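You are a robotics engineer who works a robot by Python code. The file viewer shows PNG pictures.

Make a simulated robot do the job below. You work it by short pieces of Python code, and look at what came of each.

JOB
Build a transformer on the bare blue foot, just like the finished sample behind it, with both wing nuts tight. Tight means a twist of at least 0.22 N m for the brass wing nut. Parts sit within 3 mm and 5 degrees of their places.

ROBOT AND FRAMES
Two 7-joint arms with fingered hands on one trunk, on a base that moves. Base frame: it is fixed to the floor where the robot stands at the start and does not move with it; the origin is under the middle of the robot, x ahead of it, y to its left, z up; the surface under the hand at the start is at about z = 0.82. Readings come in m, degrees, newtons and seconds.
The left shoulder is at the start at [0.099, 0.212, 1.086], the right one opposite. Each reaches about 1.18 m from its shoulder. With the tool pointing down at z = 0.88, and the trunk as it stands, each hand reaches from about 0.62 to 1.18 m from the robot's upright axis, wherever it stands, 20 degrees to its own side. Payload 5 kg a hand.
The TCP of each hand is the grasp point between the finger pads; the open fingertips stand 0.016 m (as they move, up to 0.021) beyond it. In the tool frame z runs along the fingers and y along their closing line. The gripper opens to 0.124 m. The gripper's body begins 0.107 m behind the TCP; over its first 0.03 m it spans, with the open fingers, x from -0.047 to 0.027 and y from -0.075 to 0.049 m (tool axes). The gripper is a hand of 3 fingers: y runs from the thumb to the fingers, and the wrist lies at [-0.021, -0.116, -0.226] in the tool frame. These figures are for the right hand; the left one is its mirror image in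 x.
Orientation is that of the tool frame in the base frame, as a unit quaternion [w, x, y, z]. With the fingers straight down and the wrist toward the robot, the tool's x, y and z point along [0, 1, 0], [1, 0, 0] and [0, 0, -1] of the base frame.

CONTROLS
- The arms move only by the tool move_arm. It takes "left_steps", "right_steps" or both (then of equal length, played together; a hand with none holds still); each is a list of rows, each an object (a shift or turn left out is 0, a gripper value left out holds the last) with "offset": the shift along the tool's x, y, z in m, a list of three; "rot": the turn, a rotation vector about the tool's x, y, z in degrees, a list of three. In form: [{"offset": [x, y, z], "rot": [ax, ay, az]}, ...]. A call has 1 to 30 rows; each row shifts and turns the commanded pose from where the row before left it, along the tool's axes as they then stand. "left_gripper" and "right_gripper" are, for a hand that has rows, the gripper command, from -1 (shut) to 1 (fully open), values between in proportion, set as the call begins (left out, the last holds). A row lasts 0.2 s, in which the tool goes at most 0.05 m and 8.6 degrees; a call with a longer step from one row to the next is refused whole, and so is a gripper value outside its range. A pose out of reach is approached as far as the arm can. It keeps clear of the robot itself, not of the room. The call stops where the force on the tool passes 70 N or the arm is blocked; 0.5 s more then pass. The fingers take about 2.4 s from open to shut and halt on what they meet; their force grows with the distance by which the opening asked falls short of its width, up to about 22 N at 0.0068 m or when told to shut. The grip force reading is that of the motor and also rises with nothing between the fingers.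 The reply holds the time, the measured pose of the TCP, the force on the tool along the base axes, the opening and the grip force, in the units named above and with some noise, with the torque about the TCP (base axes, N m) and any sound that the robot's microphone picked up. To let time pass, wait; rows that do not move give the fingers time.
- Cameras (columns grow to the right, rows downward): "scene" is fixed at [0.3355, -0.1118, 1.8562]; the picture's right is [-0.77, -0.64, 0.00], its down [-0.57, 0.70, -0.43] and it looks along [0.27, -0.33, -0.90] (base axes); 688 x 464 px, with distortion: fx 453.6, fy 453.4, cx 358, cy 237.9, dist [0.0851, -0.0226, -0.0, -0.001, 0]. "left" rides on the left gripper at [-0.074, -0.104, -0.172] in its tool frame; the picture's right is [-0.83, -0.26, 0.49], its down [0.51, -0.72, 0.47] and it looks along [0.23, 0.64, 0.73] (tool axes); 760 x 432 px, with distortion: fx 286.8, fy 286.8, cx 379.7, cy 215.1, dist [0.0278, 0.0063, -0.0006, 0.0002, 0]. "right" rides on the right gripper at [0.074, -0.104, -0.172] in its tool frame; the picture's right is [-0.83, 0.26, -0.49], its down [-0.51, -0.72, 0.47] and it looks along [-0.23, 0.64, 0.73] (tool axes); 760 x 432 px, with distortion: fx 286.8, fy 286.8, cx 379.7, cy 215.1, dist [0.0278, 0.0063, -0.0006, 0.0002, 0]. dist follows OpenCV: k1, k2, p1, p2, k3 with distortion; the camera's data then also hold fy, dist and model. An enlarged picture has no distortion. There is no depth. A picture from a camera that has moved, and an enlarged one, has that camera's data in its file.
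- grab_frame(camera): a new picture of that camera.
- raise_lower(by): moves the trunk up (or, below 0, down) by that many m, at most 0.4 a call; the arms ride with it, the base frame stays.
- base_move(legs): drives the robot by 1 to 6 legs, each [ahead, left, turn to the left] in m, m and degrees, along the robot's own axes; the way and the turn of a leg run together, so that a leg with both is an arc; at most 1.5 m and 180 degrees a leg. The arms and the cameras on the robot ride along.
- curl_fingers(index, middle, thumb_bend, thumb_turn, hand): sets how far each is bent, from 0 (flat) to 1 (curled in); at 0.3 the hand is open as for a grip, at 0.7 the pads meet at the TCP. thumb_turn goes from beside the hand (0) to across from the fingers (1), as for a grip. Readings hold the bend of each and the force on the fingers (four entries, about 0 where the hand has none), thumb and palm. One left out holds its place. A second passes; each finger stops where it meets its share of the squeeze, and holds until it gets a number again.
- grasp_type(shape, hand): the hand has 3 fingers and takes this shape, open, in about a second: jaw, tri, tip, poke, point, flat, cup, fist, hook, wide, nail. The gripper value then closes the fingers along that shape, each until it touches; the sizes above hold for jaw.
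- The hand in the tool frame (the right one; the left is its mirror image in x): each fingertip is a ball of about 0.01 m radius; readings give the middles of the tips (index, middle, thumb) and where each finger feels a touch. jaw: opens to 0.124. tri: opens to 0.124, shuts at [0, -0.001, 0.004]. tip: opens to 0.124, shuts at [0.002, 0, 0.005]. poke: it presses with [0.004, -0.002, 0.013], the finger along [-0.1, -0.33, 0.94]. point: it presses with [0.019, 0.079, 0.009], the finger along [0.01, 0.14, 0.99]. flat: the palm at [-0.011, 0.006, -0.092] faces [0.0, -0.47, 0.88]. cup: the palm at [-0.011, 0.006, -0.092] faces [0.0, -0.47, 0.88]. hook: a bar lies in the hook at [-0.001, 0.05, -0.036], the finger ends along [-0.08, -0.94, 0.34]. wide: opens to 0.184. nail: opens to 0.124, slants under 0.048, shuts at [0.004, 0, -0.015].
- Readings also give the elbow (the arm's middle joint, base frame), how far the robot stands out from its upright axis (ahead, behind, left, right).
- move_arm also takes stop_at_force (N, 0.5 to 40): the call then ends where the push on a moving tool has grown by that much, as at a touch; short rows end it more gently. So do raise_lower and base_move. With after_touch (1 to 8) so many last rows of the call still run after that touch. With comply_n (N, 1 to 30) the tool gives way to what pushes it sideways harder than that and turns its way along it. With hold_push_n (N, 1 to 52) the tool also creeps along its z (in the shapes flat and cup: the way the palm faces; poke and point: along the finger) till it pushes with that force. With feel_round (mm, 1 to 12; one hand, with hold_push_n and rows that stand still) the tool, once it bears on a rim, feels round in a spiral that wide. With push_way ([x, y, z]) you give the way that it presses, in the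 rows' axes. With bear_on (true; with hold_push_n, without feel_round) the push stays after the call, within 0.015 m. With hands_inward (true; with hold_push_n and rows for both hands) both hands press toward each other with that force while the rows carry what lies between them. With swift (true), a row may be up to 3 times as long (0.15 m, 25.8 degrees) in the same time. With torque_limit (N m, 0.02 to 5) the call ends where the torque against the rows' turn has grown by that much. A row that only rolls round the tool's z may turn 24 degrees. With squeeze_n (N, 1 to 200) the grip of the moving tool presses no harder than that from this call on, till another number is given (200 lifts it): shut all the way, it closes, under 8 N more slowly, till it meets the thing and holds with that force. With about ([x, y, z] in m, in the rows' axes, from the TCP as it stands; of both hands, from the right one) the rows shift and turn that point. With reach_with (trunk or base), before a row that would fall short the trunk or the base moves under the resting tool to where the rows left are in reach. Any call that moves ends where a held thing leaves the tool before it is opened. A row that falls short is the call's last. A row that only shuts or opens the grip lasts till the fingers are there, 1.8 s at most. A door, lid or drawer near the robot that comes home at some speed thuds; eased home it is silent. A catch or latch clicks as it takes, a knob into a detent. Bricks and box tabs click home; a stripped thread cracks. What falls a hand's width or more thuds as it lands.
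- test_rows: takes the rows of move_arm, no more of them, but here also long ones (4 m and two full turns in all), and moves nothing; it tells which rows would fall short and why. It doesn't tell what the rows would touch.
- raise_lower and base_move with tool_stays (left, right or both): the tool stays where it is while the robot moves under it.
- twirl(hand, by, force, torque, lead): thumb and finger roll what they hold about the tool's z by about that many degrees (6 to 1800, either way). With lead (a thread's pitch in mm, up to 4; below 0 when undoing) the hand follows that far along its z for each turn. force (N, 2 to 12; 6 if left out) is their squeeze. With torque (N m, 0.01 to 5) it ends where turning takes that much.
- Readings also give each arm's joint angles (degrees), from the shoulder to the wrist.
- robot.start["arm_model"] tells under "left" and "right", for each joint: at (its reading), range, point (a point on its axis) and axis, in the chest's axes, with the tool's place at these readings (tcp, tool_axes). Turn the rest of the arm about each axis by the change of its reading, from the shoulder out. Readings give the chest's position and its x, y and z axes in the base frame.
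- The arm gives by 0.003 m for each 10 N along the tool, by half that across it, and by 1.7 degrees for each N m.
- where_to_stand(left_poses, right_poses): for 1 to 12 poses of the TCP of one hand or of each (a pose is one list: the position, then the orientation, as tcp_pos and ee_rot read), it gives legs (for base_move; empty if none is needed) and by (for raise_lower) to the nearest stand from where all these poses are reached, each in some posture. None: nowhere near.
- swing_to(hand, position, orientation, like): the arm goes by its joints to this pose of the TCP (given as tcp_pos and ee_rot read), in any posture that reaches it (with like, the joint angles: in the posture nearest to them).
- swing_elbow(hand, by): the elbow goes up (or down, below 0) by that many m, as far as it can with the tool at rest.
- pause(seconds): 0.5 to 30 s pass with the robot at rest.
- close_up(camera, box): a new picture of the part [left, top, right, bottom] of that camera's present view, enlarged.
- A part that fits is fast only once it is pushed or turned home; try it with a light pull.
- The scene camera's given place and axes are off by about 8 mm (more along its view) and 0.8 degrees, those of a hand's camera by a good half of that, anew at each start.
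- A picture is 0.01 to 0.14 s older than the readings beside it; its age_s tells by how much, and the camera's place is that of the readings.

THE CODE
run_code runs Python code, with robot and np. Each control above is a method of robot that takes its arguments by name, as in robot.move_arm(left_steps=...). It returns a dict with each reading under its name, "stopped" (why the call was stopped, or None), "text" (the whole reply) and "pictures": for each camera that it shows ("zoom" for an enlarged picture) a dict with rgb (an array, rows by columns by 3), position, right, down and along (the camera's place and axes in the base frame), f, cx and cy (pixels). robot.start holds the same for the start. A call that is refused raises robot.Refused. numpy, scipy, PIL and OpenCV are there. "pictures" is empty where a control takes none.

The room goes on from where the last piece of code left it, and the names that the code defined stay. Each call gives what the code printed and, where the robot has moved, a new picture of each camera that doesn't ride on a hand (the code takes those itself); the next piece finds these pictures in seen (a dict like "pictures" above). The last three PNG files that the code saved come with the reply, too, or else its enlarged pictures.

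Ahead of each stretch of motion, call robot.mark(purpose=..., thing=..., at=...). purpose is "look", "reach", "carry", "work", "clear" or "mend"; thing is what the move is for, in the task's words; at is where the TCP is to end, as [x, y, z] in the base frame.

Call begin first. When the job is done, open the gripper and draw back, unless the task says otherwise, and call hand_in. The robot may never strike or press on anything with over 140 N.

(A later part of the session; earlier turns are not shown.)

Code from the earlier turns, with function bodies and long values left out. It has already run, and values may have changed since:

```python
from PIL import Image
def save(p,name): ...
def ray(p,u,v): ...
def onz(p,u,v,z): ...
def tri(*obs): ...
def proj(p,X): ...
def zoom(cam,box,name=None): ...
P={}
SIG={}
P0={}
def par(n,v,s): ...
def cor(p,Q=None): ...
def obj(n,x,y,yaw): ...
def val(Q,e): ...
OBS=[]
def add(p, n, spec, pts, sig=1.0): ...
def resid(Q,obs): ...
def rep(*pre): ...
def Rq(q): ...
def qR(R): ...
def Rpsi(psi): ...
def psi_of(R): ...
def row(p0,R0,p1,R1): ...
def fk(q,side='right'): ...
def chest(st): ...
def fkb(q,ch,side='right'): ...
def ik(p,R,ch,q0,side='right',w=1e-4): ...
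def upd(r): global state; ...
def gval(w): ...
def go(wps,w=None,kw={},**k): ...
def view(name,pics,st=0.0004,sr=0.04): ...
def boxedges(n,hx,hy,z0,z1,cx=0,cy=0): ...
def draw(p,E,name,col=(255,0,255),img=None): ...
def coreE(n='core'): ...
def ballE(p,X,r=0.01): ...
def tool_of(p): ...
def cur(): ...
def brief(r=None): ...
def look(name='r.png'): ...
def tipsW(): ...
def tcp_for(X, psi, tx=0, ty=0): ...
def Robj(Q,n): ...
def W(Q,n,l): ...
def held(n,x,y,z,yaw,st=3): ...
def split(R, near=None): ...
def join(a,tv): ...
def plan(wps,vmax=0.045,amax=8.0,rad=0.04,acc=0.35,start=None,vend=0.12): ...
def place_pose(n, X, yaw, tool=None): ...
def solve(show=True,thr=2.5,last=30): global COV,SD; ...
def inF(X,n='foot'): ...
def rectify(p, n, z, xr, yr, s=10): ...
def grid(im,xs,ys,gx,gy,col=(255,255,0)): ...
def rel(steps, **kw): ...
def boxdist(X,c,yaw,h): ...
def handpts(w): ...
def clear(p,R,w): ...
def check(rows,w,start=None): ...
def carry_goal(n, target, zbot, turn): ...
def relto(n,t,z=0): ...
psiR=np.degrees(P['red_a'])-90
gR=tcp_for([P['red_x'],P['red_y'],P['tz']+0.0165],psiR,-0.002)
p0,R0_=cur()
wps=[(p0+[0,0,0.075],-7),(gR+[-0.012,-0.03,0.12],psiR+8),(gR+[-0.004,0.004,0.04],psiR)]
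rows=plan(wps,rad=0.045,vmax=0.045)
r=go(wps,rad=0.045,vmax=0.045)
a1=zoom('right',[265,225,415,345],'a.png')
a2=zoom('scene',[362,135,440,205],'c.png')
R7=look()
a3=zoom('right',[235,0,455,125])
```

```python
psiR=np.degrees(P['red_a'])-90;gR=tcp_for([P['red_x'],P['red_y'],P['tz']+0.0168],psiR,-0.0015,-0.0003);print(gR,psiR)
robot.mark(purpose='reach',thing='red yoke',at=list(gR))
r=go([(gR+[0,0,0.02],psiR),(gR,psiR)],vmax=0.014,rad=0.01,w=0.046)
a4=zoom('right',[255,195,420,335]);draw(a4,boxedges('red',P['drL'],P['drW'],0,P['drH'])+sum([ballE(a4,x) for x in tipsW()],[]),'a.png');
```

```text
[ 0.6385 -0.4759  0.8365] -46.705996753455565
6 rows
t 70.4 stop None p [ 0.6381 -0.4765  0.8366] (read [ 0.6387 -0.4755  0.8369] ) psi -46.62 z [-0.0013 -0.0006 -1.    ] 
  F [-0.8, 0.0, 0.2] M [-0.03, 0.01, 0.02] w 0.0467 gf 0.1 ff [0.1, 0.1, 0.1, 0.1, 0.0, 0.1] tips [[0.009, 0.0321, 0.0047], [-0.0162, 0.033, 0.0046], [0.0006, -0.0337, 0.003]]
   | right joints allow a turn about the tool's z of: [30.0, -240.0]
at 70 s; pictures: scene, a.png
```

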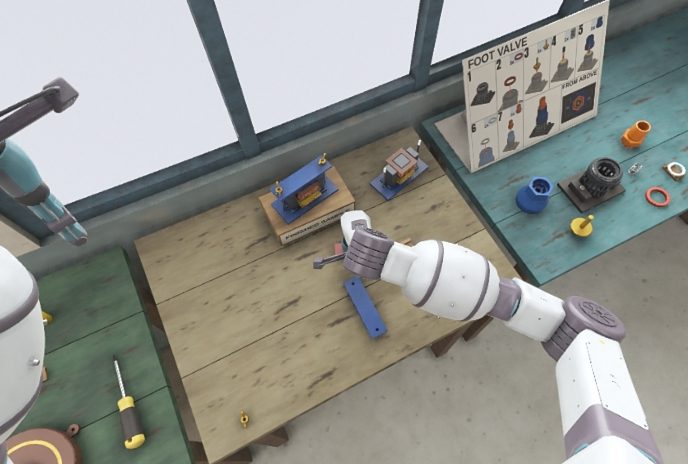

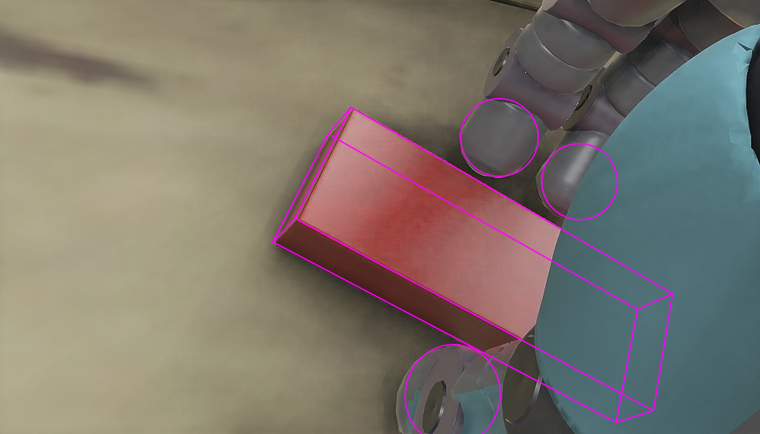

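```python
r=upd(robot.move_arm(right_steps=[{}],right_gripper=-1,squeeze_n=19));brief(r)
if 0.024<r['right_width']<0.034:
    ctop=P['tz']+P['cs_z']+P['dcH'];psiF=np.degrees(P['cs_a'])-90
    p0,R0_=cur();off=R0_.inv().apply(W(P,'red',(0,0,0))-p0);print(off)
    pt=tcp_for([P['cs_x'],P['cs_y'],ctop+off[2]+0.011],psiF,off[0],-0.0003);print(pt,psiF)
    wps=[(p0+[-0.008,0.003,0.085],psiR+3),(pt+[-0.03,0.075,0.062],psiF-8),(pt+[0,0,0.055],psiF),(pt,psiF)]
    print(check(plan(wps,rad=0.04),0.04))
    robot.mark(purpose='carry',thing='red yoke',at=list(pt-[0,0,0.011]))
    r=go(wps,rad=0.04,vmax=0.038,acc=0.3)
    a5=zoom('right',[255,190,425,345],'a.png')
    a6=zoom('scene',[358,130,443,205],'c.png')
```

```text
t 72.0 stop None p [ 0.6382 -0.4765  0.8362] (read [ 0.6388 -0.4755  0.8365] ) psi -46.58 z [-0.0008 -0.001  -1.    ] 
  F [0.3, -0.5, 0.6] M [0.0, -0.02, 0.04] w 0.0294 gf 19.1 ff [9.8, 5.6, 0.0, 0.0, 15.5, 0.1] tips [[0.0081, 0.0228, 0.0034], [-0.0156, 0.0232, 0.0039], [0.0004, -0.0239, 0.0026]]
   | right_mean force: [-0.14, 0.0, 0.18]
   | right_touch: [[0.008, 0.0165, 0.004], [-0.0158, 0.0165, 0.0038], [-0.0002, -0.0154, 0.003]]
   | right joints allow a turn about the tool's z of: [30.0, -240.0]
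[-0.0009 -0.0006  0.0165]
[ 0.6856 -0.7246  0.9181] -7.630144340584465
{'box': 0.028, 'smp': 0.05, 'wall': 0.128, 'poster': 0.141}
14 rows
t 75.4 stop None p [ 0.6851 -0.7241  0.9183] (read [ 0.6848 -0.7236  0.9185] ) psi -7.88 z [-0.0013  0.0024 -1.    ] 
  F [0.9, 0.7, -3.8] M [0.0, -0.01, 0.0] w 0.0277 gf 18.8 ff [9.6, 5.5, 0.1, 0.0, 15.0, 0.0] tips [[0.0092, 0.0218, 0.0046], [-0.0156, 0.0232, 0.0039], [0.0004, -0.0239, 0.0026]]
   | right_touch: [[0.0095, 0.0144, 0.0047], [-0.0162, 0.0152, 0.0041], [0.0002, -0.0176, 0.0027]]
   | right joints allow a turn about the tool's z of: [100.0, -110.0]
at 75 s; pictures: scene, a.png, c.png
```

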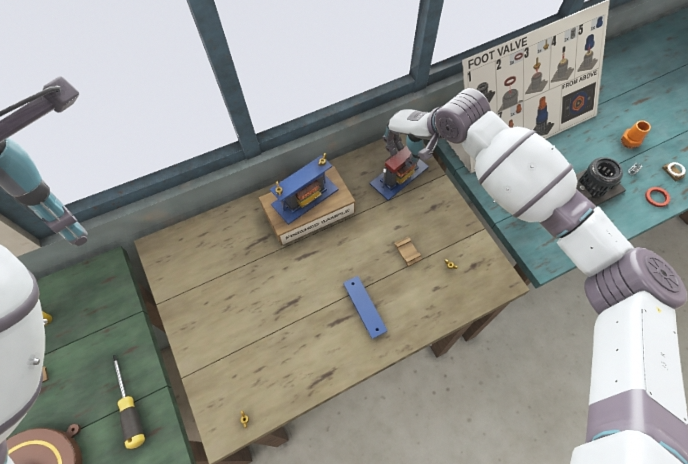

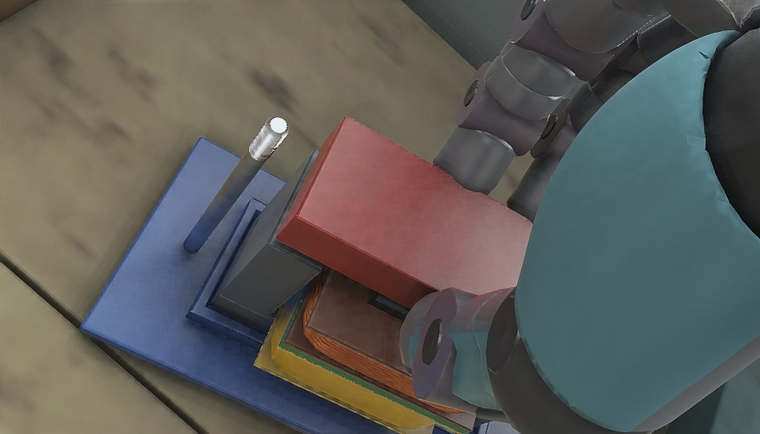

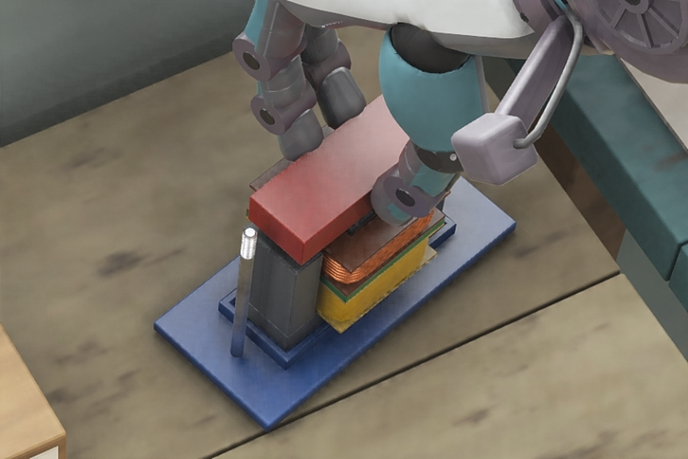

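```python
view('v15',[a5],0.001,0.06)
add(a5,'foot',('dfL','dfW','dfT'),[(200,137),(80,327)])
add(a5,'foot',('dpL','dpW','dpH'),[(253,198),(190,312)])
add(a5,'foot',('dsX',0,'dsH'),[(279,125)])
add(a5,'cs',('dcL','dcD','dcH'),[(316,148),(267,243)])
held('hr',0.685,-0.7254,0.902,82.4,6)
add(a5,'hr',('drL','drW','drH'),[(346,116),(297,215)])
add(a5,'hr',('drL','drW',0),[(277,239)])
add(a6,'hr',('drL','drW','drH'),[(250,196),(304,241)])
add(a6,'hr',('drL','drW',0),[(247,218),(302,265)])
def addline(p,n,specA,sA,specB,sB,pts,sig=1.0):
    # points that lie somewhere on the model edge A-B
    for uv in pts: OBS.append(dict(p=p,n=n,spec=specA+specB,s=sA+sB,uv=np.array(uv,float),sig=sig,line=True))
def resid(Q,obs):
    cams={};out=[]
    for o in obs:
        k=id(o['p'])
        if k not in cams: cams[k]=cor(o['p'],Q)
        sp=o['spec'];s=o['s']
        X=W(Q,o['n'],(s[0]*val(Q,sp[0]),s[1]*val(Q,sp[1]),val(Q,sp[2])));a=proj(cams[k],X)[0]
        if o.get('line'):
            b=proj(cams[k],W(Q,o['n'],(s[2]*val(Q,sp[3]),s[3]*val(Q,sp[4]),val(Q,sp[5]))))[0]
            d=(b-a)/np.linalg.norm(b-a);e=a-o['uv'];out.append(np.array([e[0]*d[1]-e[1]*d[0],0])/o['sig'])
        else: out.append((a-o['uv'])/o['sig'])
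    return np.array(out)
top=('drL','drW','drH');bot=('drL','drW',0)
addline(a5,'hr',top,(1,-1),top,(-1,-1),[(530,221),(500,204)])
addline(a5,'hr',top,(1,1),top,(-1,1),[(438,291)])
addline(a5,'hr',bot,(1,1),bot,(-1,1),[(411,308)])
addline(a6,'hr',top,(1,-1),top,(-1,-1),[(381,95),(330,134)])
addline(a6,'hr',top,(1,1),top,(-1,1),[(371,190)])
solve(last=20);rep('v15','hr','cs','dr');relto('hr','cs')
draw(a5,boxedges('hr',P['drL'],P['drW'],0,P['drH']),'a.png');draw(a6,boxedges('hr',P['drL'],P['drW'],0,P['drH']),'b.png');
```

```text
rms 0.7510661422921957 last 0.5724353107751862
v15_t0=-0.3(0.5) v15_r0=0.00(0.06) v15_t1=-0.0(0.4) v15_r1=-0.01(0.06) v15_t2=-0.6(0.6) v15_r2=0.00(0.06)
hr_x=683.5(0.6) hr_y=-725.5(0.6) hr_a=82.29(0.44) hr_z=80.1(0.9) hr_r0=0.50(0.76) hr_r1=1.51(0.79)
cs_x=685.2(0.5) cs_y=-725.4(0.6) cs_a=82.33(0.13) cs_z=7.8(0.5)
drL=47.9(0.2) drW=15.7(0.1) drH=15.1(0.4)
hr in cs [-0.364   1.7224 72.2628] yaw -0.04639965844201299 lean [-0.2897 -1.5645]
at 75 s; pictures: a.png, b.png
```

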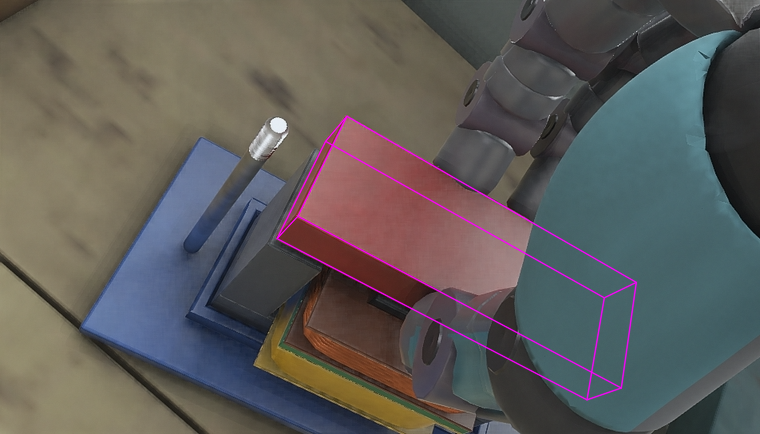

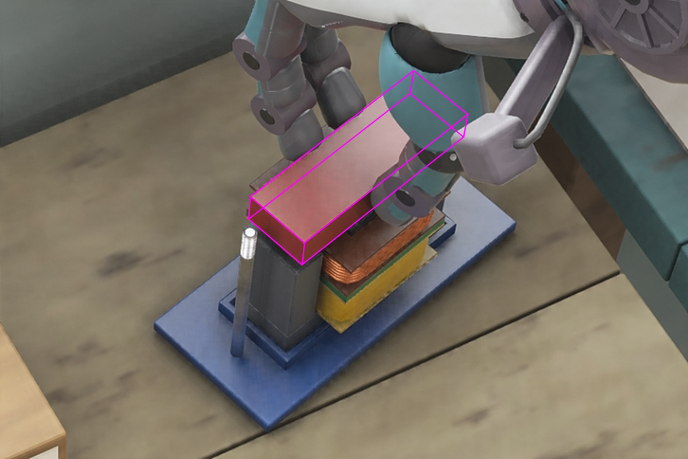

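```python
print(inF(W(P,'cs',(0,0,0))),np.degrees(P['foot_a']))
p0,R0_=cur();d=(W(P,'cs',(0,0,0))+W(P,'foot',(0,0,0)))/2-W(P,'hr',(0,0,0.006));print(d)
pt=p0+[d[0],d[1],0];Rt=join(split(R0_)[0]+0.15,[0,-0.2])
robot.mark(purpose='carry',thing='red yoke',at=[pt[0],pt[1],0.909])
r=go([(pt+[0,0,-0.004],Rt),(pt+[0,0,-0.0125],Rt)],vmax=0.003,rad=0.001,amax=2,acc=0.7,vend=0.6,kw=dict(stop_at_force=7))
a7=zoom('right',[255,190,425,345],'a.png')
a8=zoom('scene',[370,140,425,190],'c.png')
```

```text
[0.3755 0.3861 7.8109] 82.48683851235224
[ 0.0018 -0.     -0.0822]
5 rows
t 76.6 stop None p [ 0.6877 -0.7247  0.9091] (read [ 0.6858 -0.7231  0.9092] ) psi -7.98 z [ 0.0049 -0.0046 -1.    ] 
  F [-0.4, -0.8, 2.5] M [0.0, 0.01, 0.0] w 0.0277 gf 19.0 ff [10.3, 5.7, 0.0, 0.2, 15.9, 0.0] tips [[0.0092, 0.0218, 0.0046], [-0.0156, 0.0232, 0.0039], [0.0004, -0.0239, 0.0026]]
   | right_touch: [[0.0094, 0.0149, 0.0054], [-0.0156, 0.016, 0.0042], [0.0001, -0.0163, 0.0033]]
   | right joints allow a turn about the tool's z of: [190.0, -100.0]
at 77 s; pictures: scene, a.png, c.png
```

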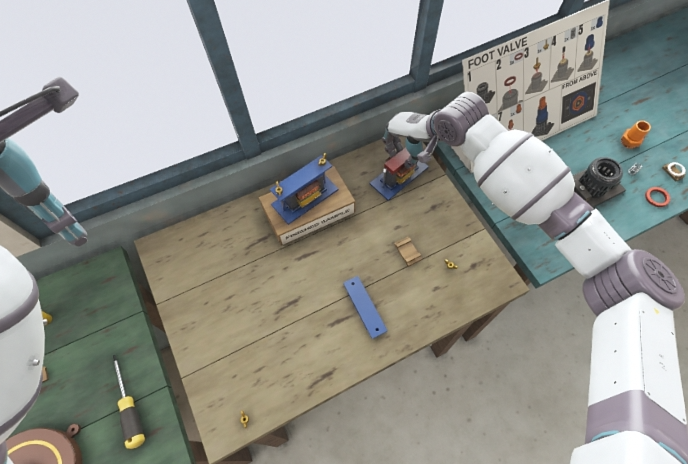

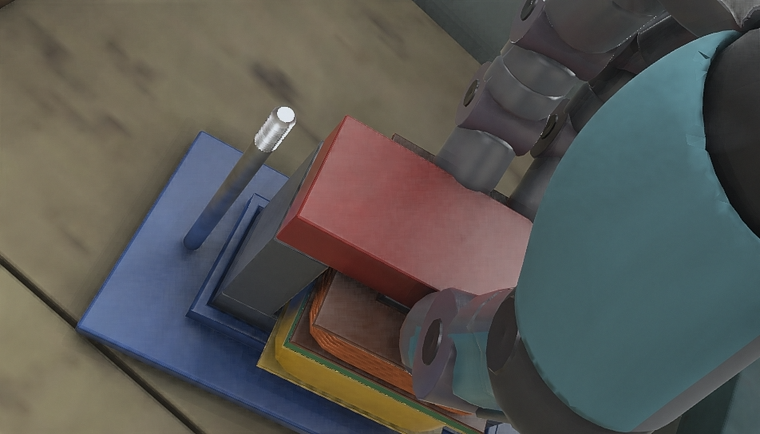

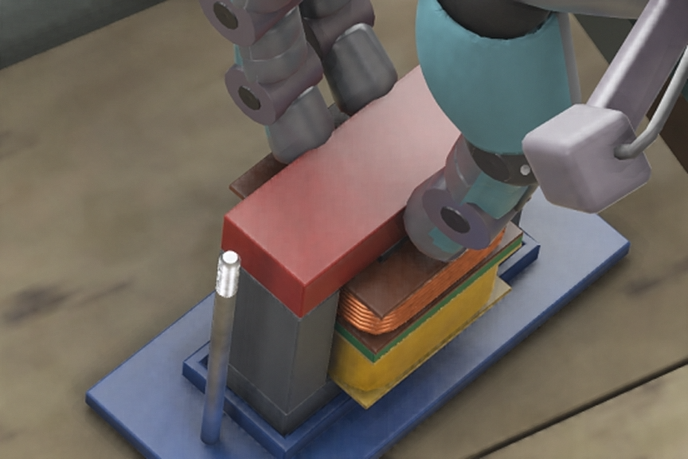

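```python
psiC=np.degrees(P['bar_a'])+90;gC=tcp_for([P['bar_x'],P['bar_y'],P['tz']+0.0155],psiC,-0.0015);print(gC,psiC)
p0,R0_=cur()
wps=[(p0+[0,0,0.065],-7),(gC+[0.03,-0.06,0.12],psiC-12),(gC+[0,0,0.038],psiC)]
rows=plan(wps,rad=0.045,vmax=0.045);print(len(rows),check(rows,0.06))
robot.mark(purpose='clear',thing='red yoke',at=list(p0+[0,0,0.065]))
r=upd(robot.move_arm(right_steps=[{}],right_gripper=gval(0.056)));brief(r)
robot.mark(purpose='reach',thing='blue bar',at=list(gC))
r=go(wps,rad=0.045,vmax=0.045)
b2=zoom('right',[235,205,415,345],'a.png')
b3=zoom('scene',[362,135,440,205],'c.png')
R8=look()
```

```text
[ 0.5228 -0.3785  0.8352] 66.39476095686443
14 {'box': 0.079, 'smp': 0.063, 'wall': 0.127, 'poster': 0.142}
t 79.0 stop None p [ 0.6877 -0.7248  0.9093] (read [ 0.6858 -0.7232  0.9094] ) psi -7.98 z [ 0.0031 -0.0047 -1.    ] 
  F [-1.0, -0.2, -0.6] M [-0.02, -0.01, 0.04] w 0.056 gf 0.2 ff [0.0, 0.0, 0.1, 0.0, 0.1, 0.0] tips [[0.0077, 0.0372, 0.0037], [-0.0158, 0.0379, 0.0051], [0.0, -0.039, 0.0032]]
   | right_mean force: [-0.1, 0.11, -0.51]
   | right joints allow a turn about the tool's z of: [190.0, -100.0]
14 rows
t 82.3 stop None p [ 0.5222 -0.3749  0.8702] (read [ 0.5206 -0.3767  0.8697] ) psi 66.48 z [ 0.0032  0.001  -1.    ] 
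  F [0.2, 0.2, 0.2] M [0.03, -0.01, 0.02] w 0.0561 gf 0.1 ff [0.1, 0.0, 0.1, 0.1, 0.0, 0.0] tips [[0.0077, 0.0372, 0.0037], [-0.0158, 0.0379, 0.0051], [0.0, -0.039, 0.0032]]
   | right joints allow a turn about the tool's z of: [120.0, -160.0]
at 82 s; pictures: scene, a.png, c.png, r.png
```

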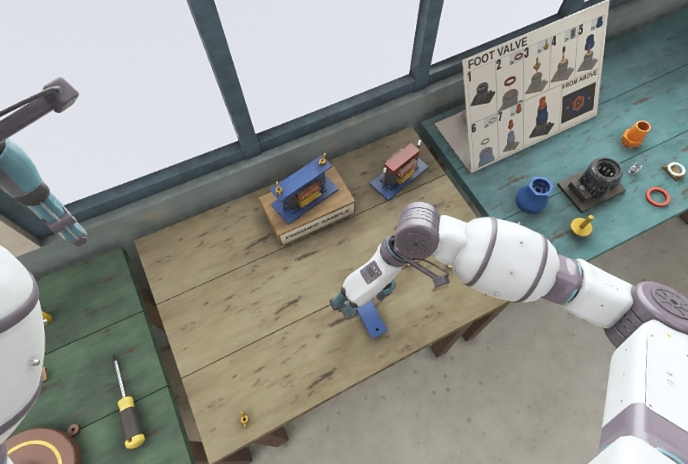

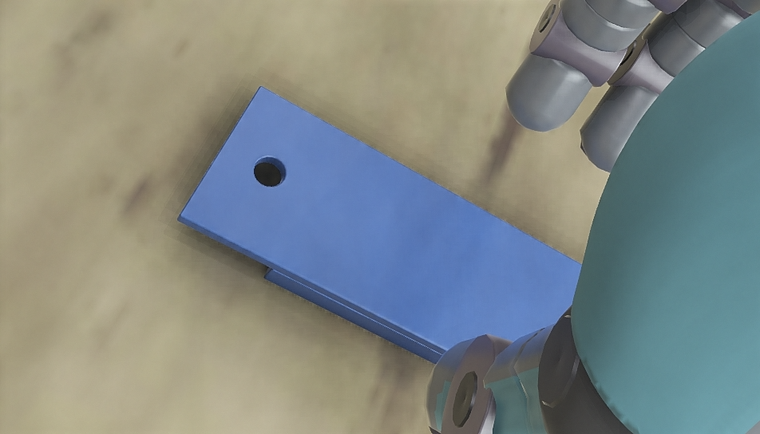

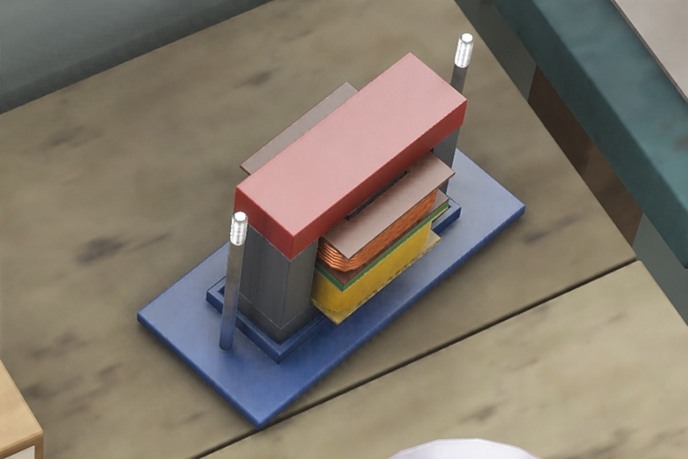

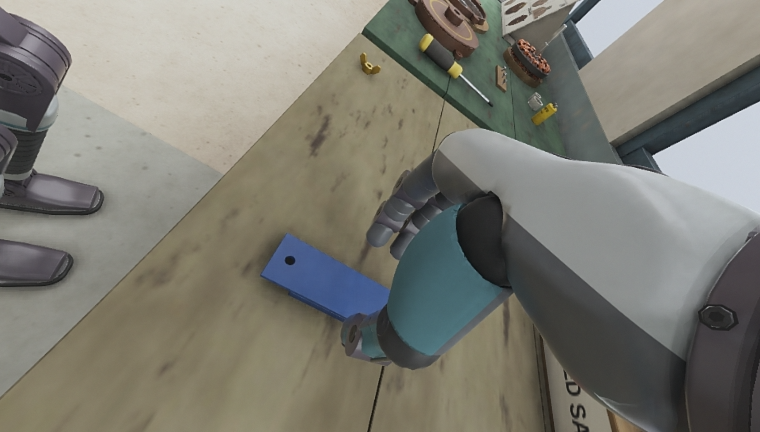

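```python
view('v16',[b2,R8],0.0008,0.06)
add(b2,'bar',('dbL','dbW','dbH'),[(262,86),(181,215)])
add(b2,'bar',('dsX',0,'dbH'),[(270,171)])
add(b2,'bar',('dlL','dbW',0),[(265,278)],1.5)
topb=('dbL','dbW','dbH')
addline(b2,'bar',topb,(1,1),topb,(-1,1),[(580,264)])
obj('rs',P['cs_x'],P['cs_y'],82.4);par('rs_z',P['cs_z']+P['dcH'],0.0005)
add(b3,'rs',('drL','drW','drH'),[(235,187),(410,52),(467,100),(293,236)])
add(b3,'rs',('drL','drW',0),[(291,260),(464,123)])
solve(last=11);rep('v16','bar','rs','dr');relto('rs','cs');relto('rs','foot')
psiC=np.degrees(P['bar_a'])+90;gC=tcp_for([P['bar_x'],P['bar_y'],P['tz']+0.0152],psiC,-0.0015,-0.0003);print(gC,psiC)
robot.mark(purpose='reach',thing='blue bar',at=list(gC))
r=go([(gC+[0,0,0.018],psiC),(gC,psiC)],vmax=0.012,rad=0.01,w=0.052)
b4=zoom('right',[225,175,420,335]);draw(b4,boxedges('bar',P['dbL'],P['dbW'],P['dbH']-P['dbT'],P['dbH'])+sum([ballE(b4,x) for x in tipsW()],[]),'a.png');
```

```text
rms 0.7483443098802908 last 0.597002599493685
v16_t0=-0.8(0.5) v16_r0=-0.01(0.06) v16_t1=-0.4(0.6) v16_r1=0.01(0.06) v16_t2=-0.2(0.7) v16_r2=0.02(0.06)
bar_x=524.3(0.5) bar_y=-378.7(0.5) bar_a=-23.66(0.09)
rs_x=685.7(0.5) rs_y=-726.3(0.7) rs_a=82.10(0.22) rs_z=71.1(0.5)
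drL=47.9(0.1) drW=15.7(0.1) drH=15.1(0.3)
rs in cs [-1.1957 -0.7196 63.2654] yaw -0.1998949554798699 lean [0. 0.]
rs in foot [-0.8072 -0.3155 71.0743] yaw -0.3557448192873025 lean [0. 0.]
[ 0.523  -0.3778  0.8349] 66.3386844077063
6 rows
t 83.6 stop None p [ 0.5219 -0.3799  0.8361] (read [ 0.5229 -0.3811  0.8371] ) psi 66.63 z [ 0.0035  0.0032 -1.    ] 
  F [-0.4, -0.1, 2.6] M [-0.03, 0.02, 0.02] w 0.0528 gf 0.0 ff [0.7, 0.0, 0.0, 0.0, 1.7, 0.0] tips [[0.0083, 0.0348, 0.0044], [-0.0157, 0.036, 0.0044], [-0.0001, -0.0368, 0.0037]]
   | right_touch: [[0.0126, 0.0367, 0.0162], -, [0.0043, -0.041, 0.0154]]
   | right joints allow a turn about the tool's z of: [200.0, -160.0]
at 84 s; pictures: scene, a.png
```

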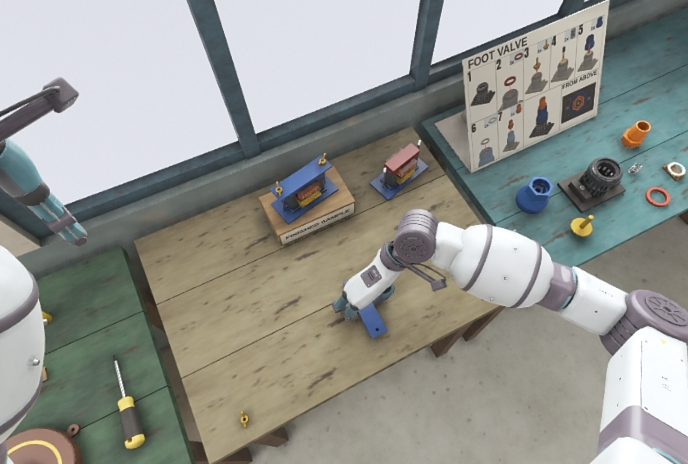

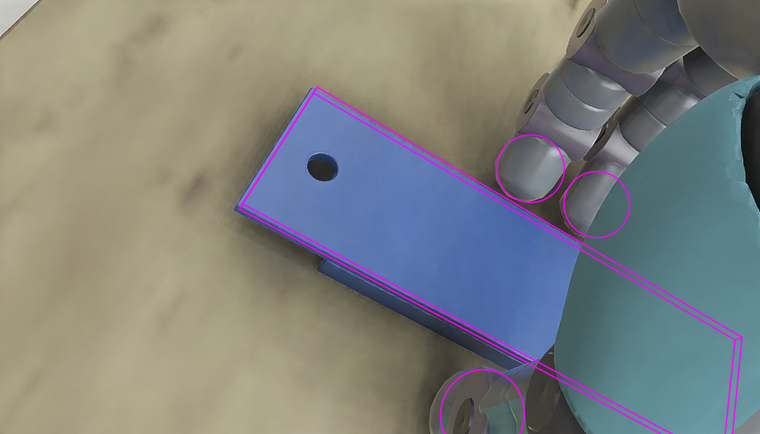

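```python
r=upd(robot.move_arm(right_steps=[{}],right_gripper=-1,squeeze_n=16));brief(r)
b5=zoom('right',[225,175,420,335]);draw(b5,boxedges('bar',P['dbL'],P['dbW'],P['dbH']-P['dbT'],P['dbH'])+sum([ballE(b5,x) for x in tipsW()],[]),'a.png');
```

```text
t 84.3 stop None p [ 0.5219 -0.3796  0.8363] (read [ 0.5229 -0.3808  0.8373] ) psi 66.64 z [ 0.003   0.0018 -1.    ] 
  F [-0.1, -0.4, 2.7] M [-0.03, 0.05, 0.0] w 0.0423 gf 0.0 ff [1.1, 0.6, 0.1, 0.0, 1.5, 0.0] tips [[0.0085, 0.0299, 0.005], [-0.0157, 0.0292, 0.0054], [0.0004, -0.0333, 0.0043]]
   | right_mean force: [0.25, -0.03, 1.61]
   | right_touch: [[0.0124, 0.029, 0.0139], [-0.0166, 0.0202, 0.0049], [0.0052, -0.0374, 0.0163]]
   | right joints allow a turn about the tool's z of: [200.0, -160.0]
at 84 s; pictures: scene, a.png
```

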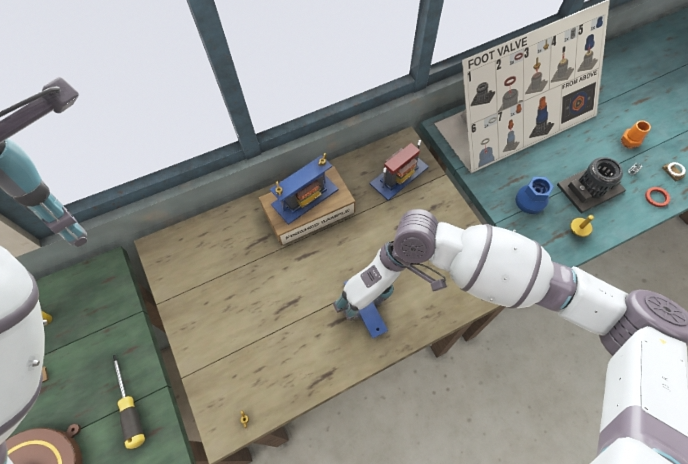

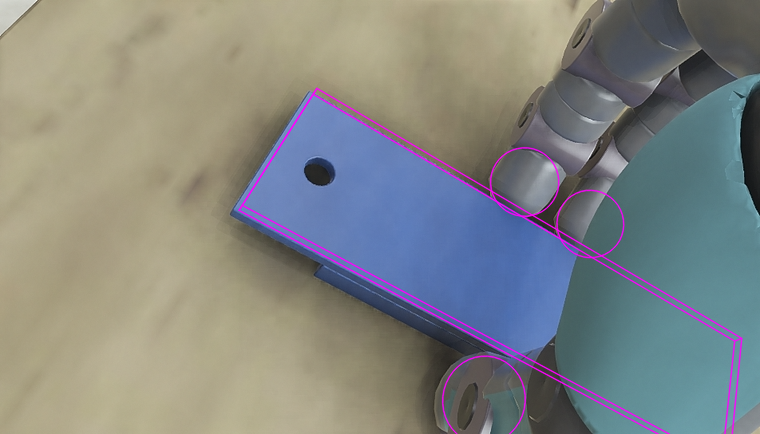

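```python
r=upd(robot.move_arm(right_steps=[{},{},{}],right_gripper=-1));brief(r)
b5=zoom('right',[225,175,420,335]);draw(b5,boxedges('bar',P['dbL'],P['dbW'],P['dbH']-P['dbT'],P['dbH'])+sum([ballE(b5,x) for x in tipsW()],[]),'a.png');
```

```text
t 85.5 stop None p [ 0.5216 -0.3799  0.8362] (read [ 0.5227 -0.3812  0.8371] ) psi 66.61 z [ 0.0028  0.0013 -1.    ] 
  F [-0.5, -1.5, 0.9] M [-0.02, 0.06, -0.01] w 0.0366 gf 16.0 ff [9.1, 4.3, 0.1, 0.0, 14.7, 0.0] tips [[0.0076, 0.0293, 0.004], [-0.0161, 0.0292, 0.0036], [-0.0002, -0.0257, 0.0026]]
   | right_mean force: [-0.4, -0.96, 2.11]
   | right_touch: [[0.0097, 0.0222, 0.0054], [-0.0165, 0.0218, 0.0041], [0.0001, -0.0192, 0.005]]
   | right joints allow a turn about the tool's z of: [200.0, -160.0]
at 86 s; pictures: scene, a.png
```

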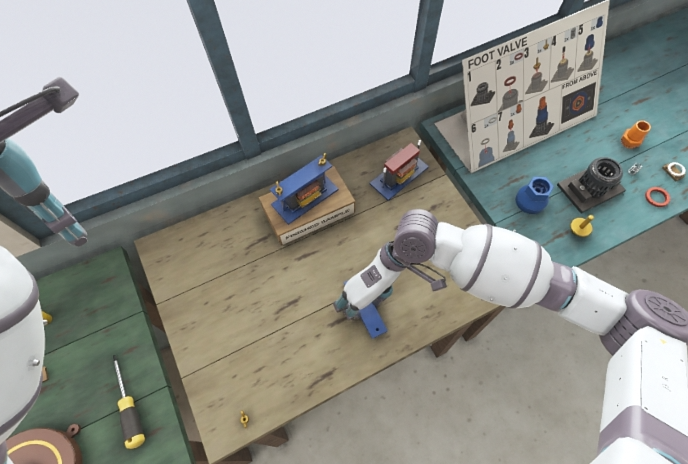

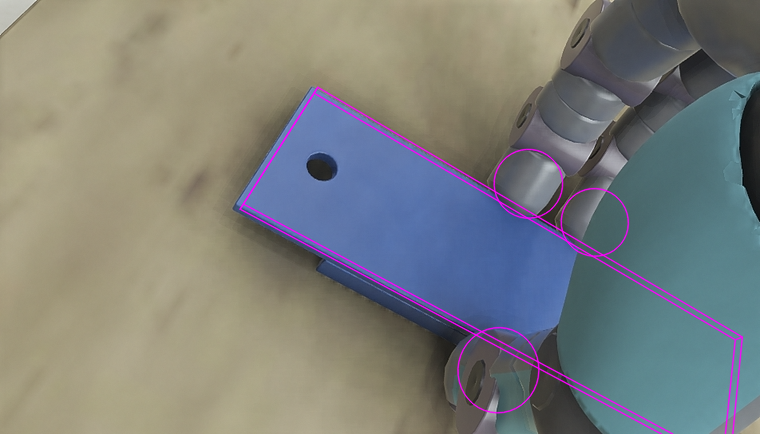

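```python
psiF=np.degrees(P['foot_a'])-90
p0,R0_=cur();off=R0_.inv().apply(W(P,'bar',(0,0,0))-p0);print(off)
pt=tcp_for([P['foot_x'],P['foot_y'],P['tz']+0.102+off[2]],psiF,off[0]+0.0008,0.0005);print(pt,psiF)
wps=[(p0+[0,0,0.07],64),((0.60,-0.60,0.975),20),(pt+[0,0,0.035],psiF),(pt,psiF)]
print(check(plan(wps,rad=0.04),0.04))
robot.mark(purpose='carry',thing='blue bar',at=list(pt-[0,0,0.023]))
r=go(wps,rad=0.04,vmax=0.038,acc=0.18)
b6=zoom('right',[225,175,425,345],'a.png')
b7=zoom('scene',[358,125,448,205],'c.png')
```

```text
[-0.0019  0.0022  0.0165]
[ 0.6851 -0.7243  0.9382] -7.539285422126341
{'box': 0.101, 'smp': 0.085, 'wall': 0.129, 'poster': 0.145}
18 rows
t 86.8 stop stopped in row 5 (right hand): the held thing left the tool; the commanded pose is now the measured one p [ 0.5222 -0.3795  0.8707] (read [ 0.523  -0.3823  0.8709] ) psi 65.08 z [-0.0011  0.0033 -1.    ] 
  F [-0.1, 0.2, 0.2] M [0.01, -0.01, 0.04] w 0.0189 gf 0.0 ff [0.0, 0.0, 0.0, 0.1, 0.1, 0.1] tips [[0.0074, 0.0196, 0.0054], [-0.0159, 0.0206, 0.005], [0.0002, -0.0166, 0.003]]
   | right joints allow a turn about the tool's z of: [120.0, -160.0]
   | stopped in row 5 (right hand): the held thing left the tool; the commanded pose is now the measured one
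at 87 s; pictures: scene, a.png, c.png
```

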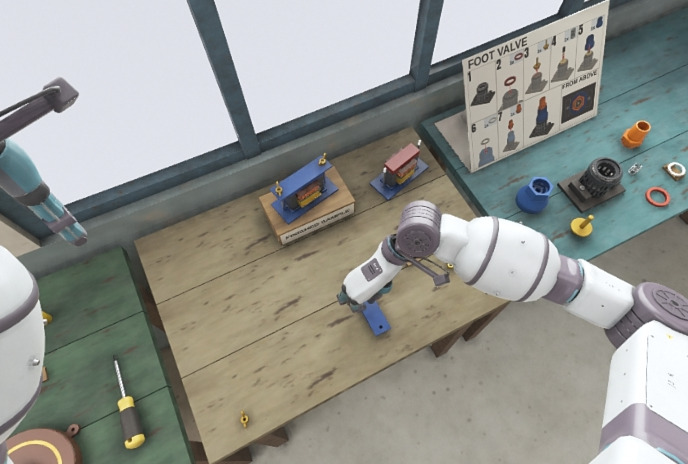

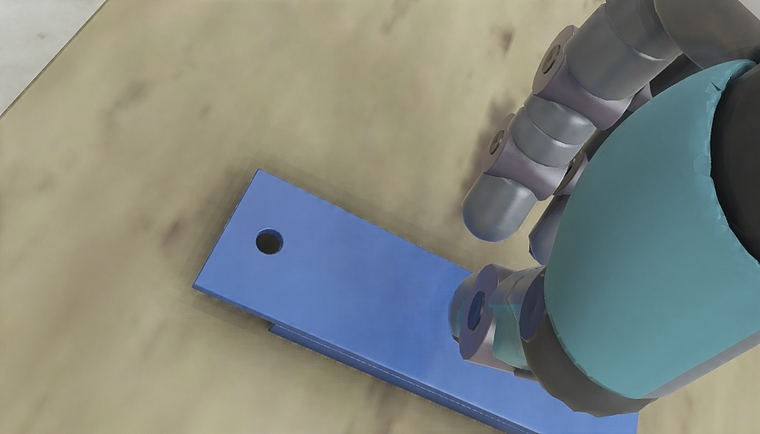

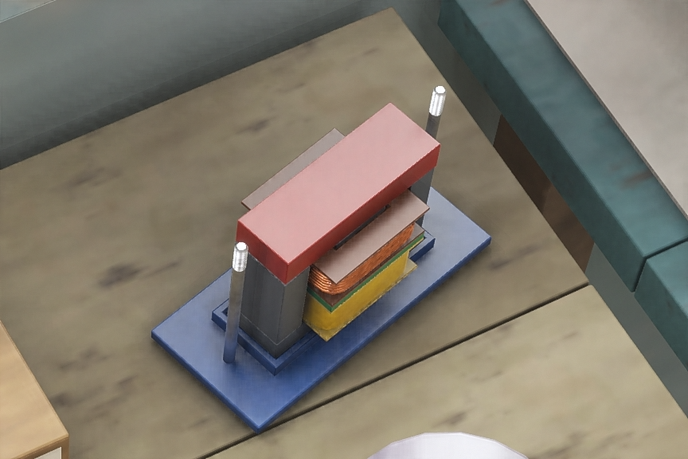

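```python
view('v17',[b6],0.0008,0.06)
obj('bar2',P['bar_x'],P['bar_y']-0.006,-23.6)
b8=zoom('scene',[325,265,405,345],'c.png')
add(b6,'bar2',('dbL','dbW','dbH'),[(259,168),(195,281)])
add(b6,'bar2',('dsX',0,'dbH'),[(270,241)])
add(b6,'bar2',('dlL','dbW',0),[(268,330)],1.5)
addline(b6,'bar2',topb,(1,1),topb,(-1,1),[(472,273)])
solve(last=5);rep('v17','bar')
draw(b8,boxedges('bar2',P['dbL'],P['dbW'],P['dbH']-P['dbT'],P['dbH']),'c.png')
robot.mark(purpose='mend',thing='blue bar',at=[P['bar2_x'],P['bar2_y'],0.835])
r=upd(robot.grasp_type(shape='nail',hand='right'));brief(r);print(r['right_bend'])
R9=look()
```

```text
rms 0.7469301881750328 last 0.55835195393858
v17_t0=0.0(0.8) v17_r0=0.00(0.06) v17_t1=0.0(0.8) v17_r1=-0.00(0.06) v17_t2=0.2(0.7) v17_r2=-0.00(0.06)
bar_x=524.3(0.5) bar_y=-378.7(0.5) bar_a=-23.66(0.09) bar2_x=520.7(1.0) bar2_y=-387.5(1.0) bar2_a=-22.76(0.30)
t 88.3 stop None p [ 0.5221 -0.3794  0.8704] (read [ 0.5225 -0.382   0.8707] ) psi 65.07 z [-0.0013  0.0034 -1.    ] 
  F [0.1, -1.1, -0.3] M [0.02, 0.01, -0.02] w 0.1131 gf 0.2 ff [0.1, 0.0, 0.0, 0.0, 0.0, 0.0] tips [[0.0007, 0.0647, 0.0044], [-0.0127, -0.0061, -0.0542], [0.0004, -0.0673, 0.0037]]
[0.33, 0.92, 0.33, 0.97]
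at 89 s; pictures: scene, c.png, r.png
```

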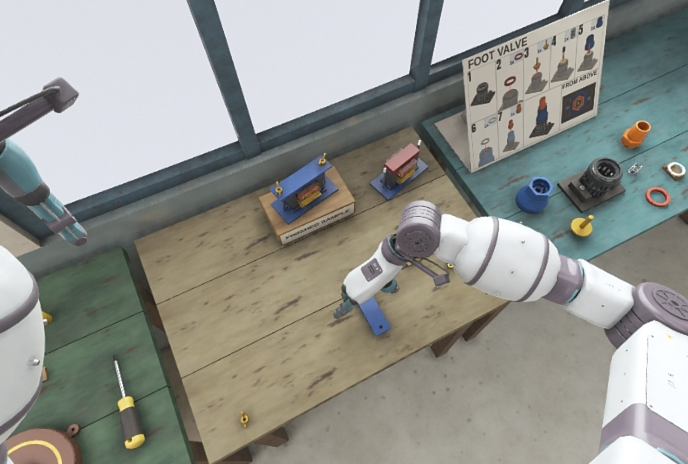

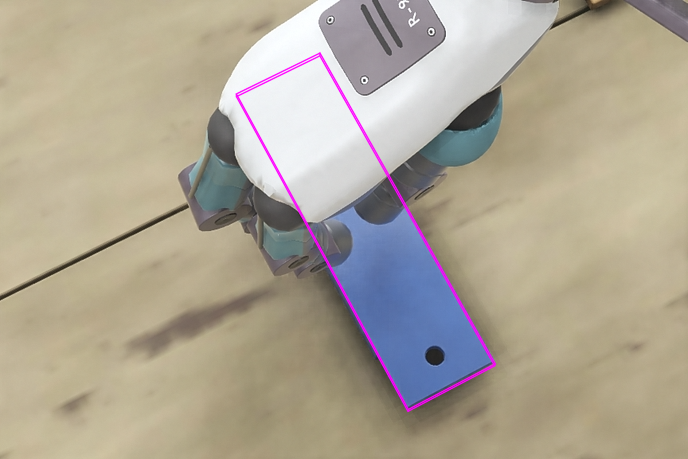

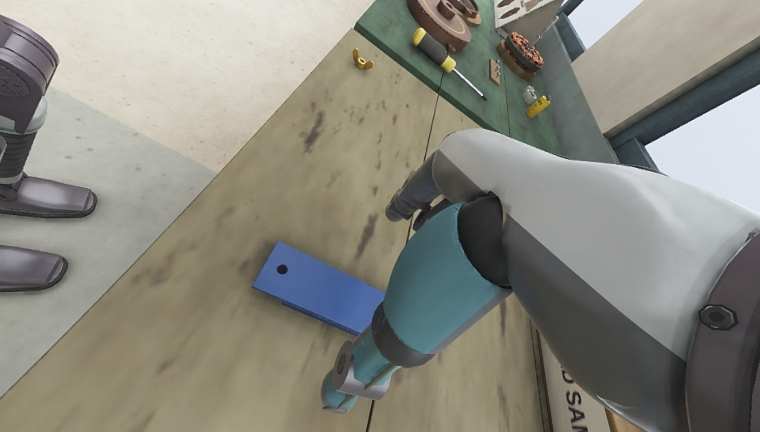

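```python
psiC=np.degrees(P['bar2_a'])+90;gC=tcp_for([P['bar2_x'],P['bar2_y'],0.85],psiC,0.001,0);print(gC,psiC)
r=go([(gC+[0,0,0.008],psiC),(gC,psiC)],vmax=0.005,rad=0.01,w=0.048,acc=0.5,vend=0.4);print(r['right_bend'])
b9=zoom('right',[225,175,440,385]);draw(b9,boxedges('bar2',P['dbL'],P['dbW'],P['dbH']-P['dbT'],P['dbH'])+sum([ballE(b9,x) for x in tipsW()],[]),'a.png');
b10=zoom('scene',[325,265,405,345],'c.png')
```

```text
[ 0.5216 -0.3879  0.85  ] 67.24028745392408
6 rows
t 90.2 stop None p [ 0.5231 -0.3885  0.8512] (read [ 0.5229 -0.3894  0.8521] ) psi 67.28 z [-0.0003  0.0048 -1.    ] 
  F [-0.1, 0.0, 0.2] M [-0.02, -0.01, -0.01] w 0.0497 gf 0.0 ff [0.0, 0.0, 0.1, 0.0, 0.1, 0.0] tips [[0.0029, 0.0349, -0.0138], [-0.0131, -0.0042, -0.0577], [0.002, -0.0347, -0.0154]]
   | right joints allow a turn about the tool's z of: [130.0, -160.0]
[0.63, 0.93, 0.44, 1.0]
at 90 s; pictures: scene, a.png, c.png
```

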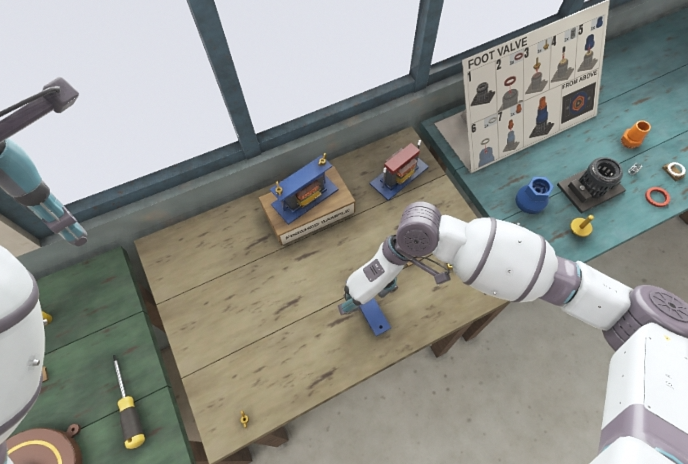

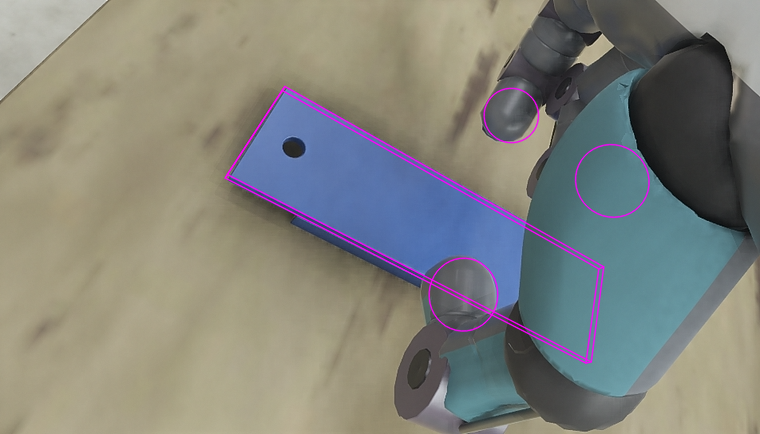

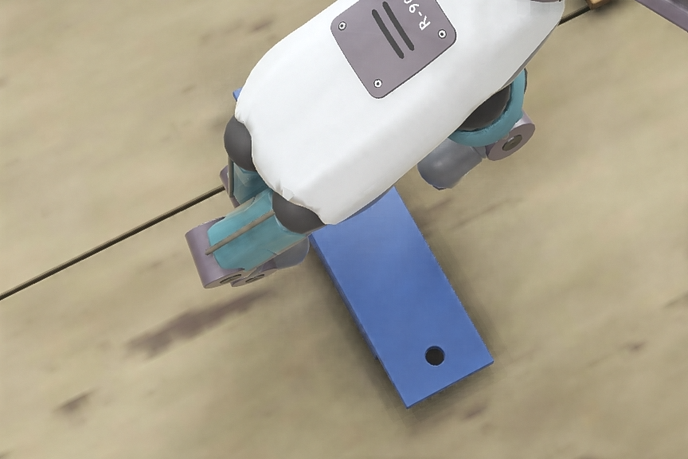

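```python
r=rel([(0,0,-0.005)]*7+[(0,0,-0.003)],stop_at_force=3)
if cur()[0][2]<0.82:
    r=upd(robot.move_arm(right_steps=[{}]*5,right_gripper=-1,squeeze_n=9,hold_push_n=3));brief(r)
b11=zoom('right',[225,165,440,375]);draw(b11,boxedges('bar2',P['dbL'],P['dbW'],P['dbH']-P['dbT'],P['dbH'])+sum([ballE(b11,x) for x in tipsW()],[]),'a.png');
b12=zoom('scene',[325,265,405,345],'c.png')
```

```text
t 92.5 stop stopped in row 8 (right hand): the force on the tool changed by as much as was asked; the commanded pose now lies on the row's line, as far along as the tool got p [ 0.5227 -0.3871  0.8158] (read [ 0.5236 -0.3888  0.8149] ) psi 67.29 z [ 0.002   0.0031 -1.    ] 
  F [0.7, -0.3, 2.9] M [0.06, -0.04, 0.04] w 0.0478 gf 0.0 ff [1.8, 0.1, 0.1, 0.1, 0.0, 0.1] tips [[0.0034, 0.0333, -0.0152], [-0.0131, -0.0042, -0.0577], [0.0039, -0.0357, -0.0174]]
   | right_touch: [[0.008, 0.029, -0.004], -, -]
   | right joints allow a turn about the tool's z of: [210.0, -160.0]
   | stopped in row 8 (right hand): the force on the tool changed by as much as was asked; the commanded pose now lies on the row's line, as far along as the tool got
t 94.9 stop None p [ 0.5225 -0.3872  0.8157] (read [ 0.5235 -0.3888  0.8147] ) psi 67.21 z [ 0.0016  0.0031 -1.    ] 
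  F [0.5, -0.1, 2.6] M [0.07, 0.02, -0.02] w 0.0341 gf 9.4 ff [9.9, 0.0, 0.0, 0.0, 8.8, 0.0] tips [[0.0042, 0.0267, -0.015], [-0.0132, -0.0027, -0.0712], [0.003, -0.0291, -0.0159]]
   | right_mean force: [0.15, -0.12, 3.64]
   | right_touch: [[0.0047, 0.02, -0.0129], -, [0.0038, -0.0204, -0.0158]]
   | right joints allow a turn about the tool's z of: [210.0, -160.0]
at 95 s; pictures: scene, a.png, c.png
```

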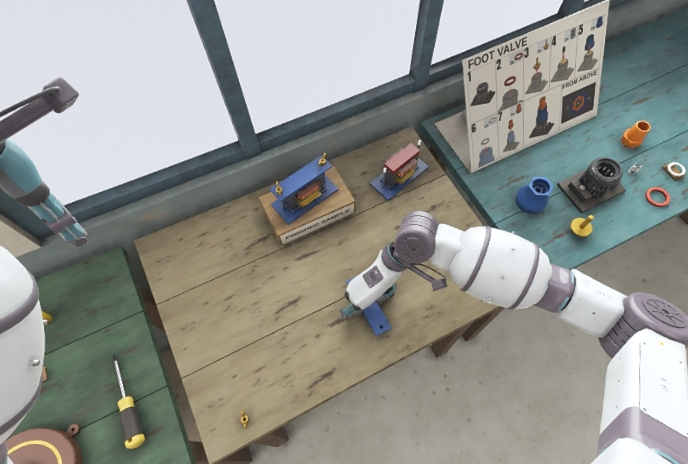

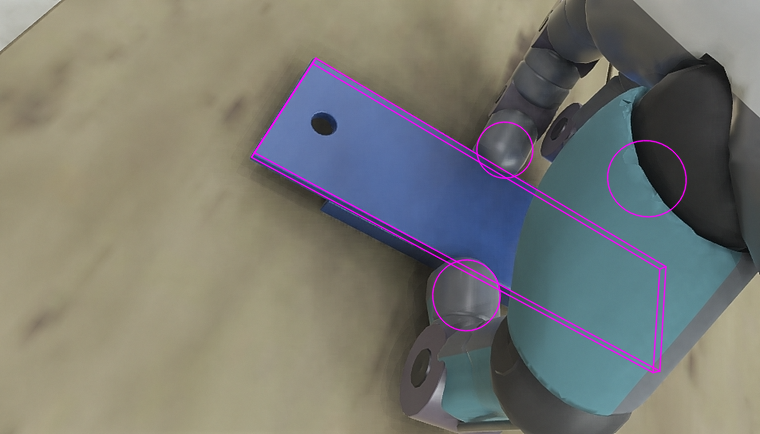

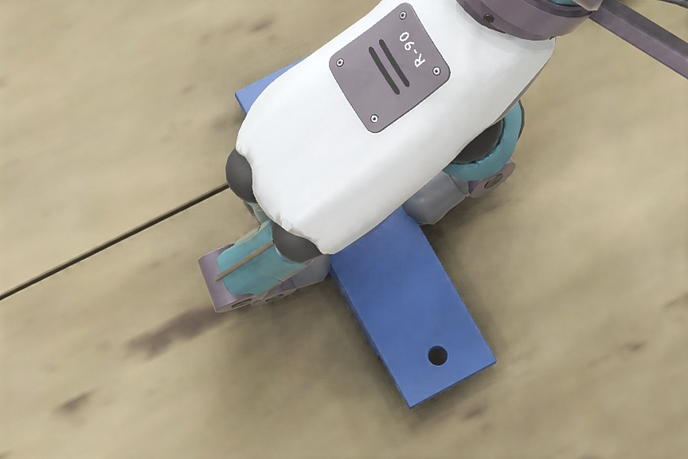

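```python
robot.mark(purpose='carry',thing='blue bar',at=[0.685,-0.727,0.895])
r=rel([(0,0,0.002),(0,0,0.003),(0,0,0.004),(0,0,0.005),(0,0,0.004),(0,0,0.002)])
b13=zoom('right',[225,165,440,375],'a.png')
b14=zoom('scene',[325,265,405,345],'c.png')
```

```text
t 96.4 stop None p [ 0.5234 -0.388   0.8338] (read [ 0.5228 -0.3885  0.8341] ) psi 67.25 z [ 0.0003  0.0027 -1.    ] 
  F [-0.1, 0.4, -1.5] M [0.0, -0.02, 0.01] w 0.0338 gf 9.3 ff [7.3, 0.0, 0.0, 0.0, 7.3, 0.0] tips [[0.0037, 0.0275, -0.0137], [-0.0132, -0.0027, -0.0712], [0.003, -0.0291, -0.0159]]
   | right_touch: [[0.0037, 0.02, -0.0144], -, [0.0029, -0.0201, -0.0162]]
   | right joints allow a turn about the tool's z of: [200.0, -160.0]
at 96 s; pictures: scene, a.png, c.png
```

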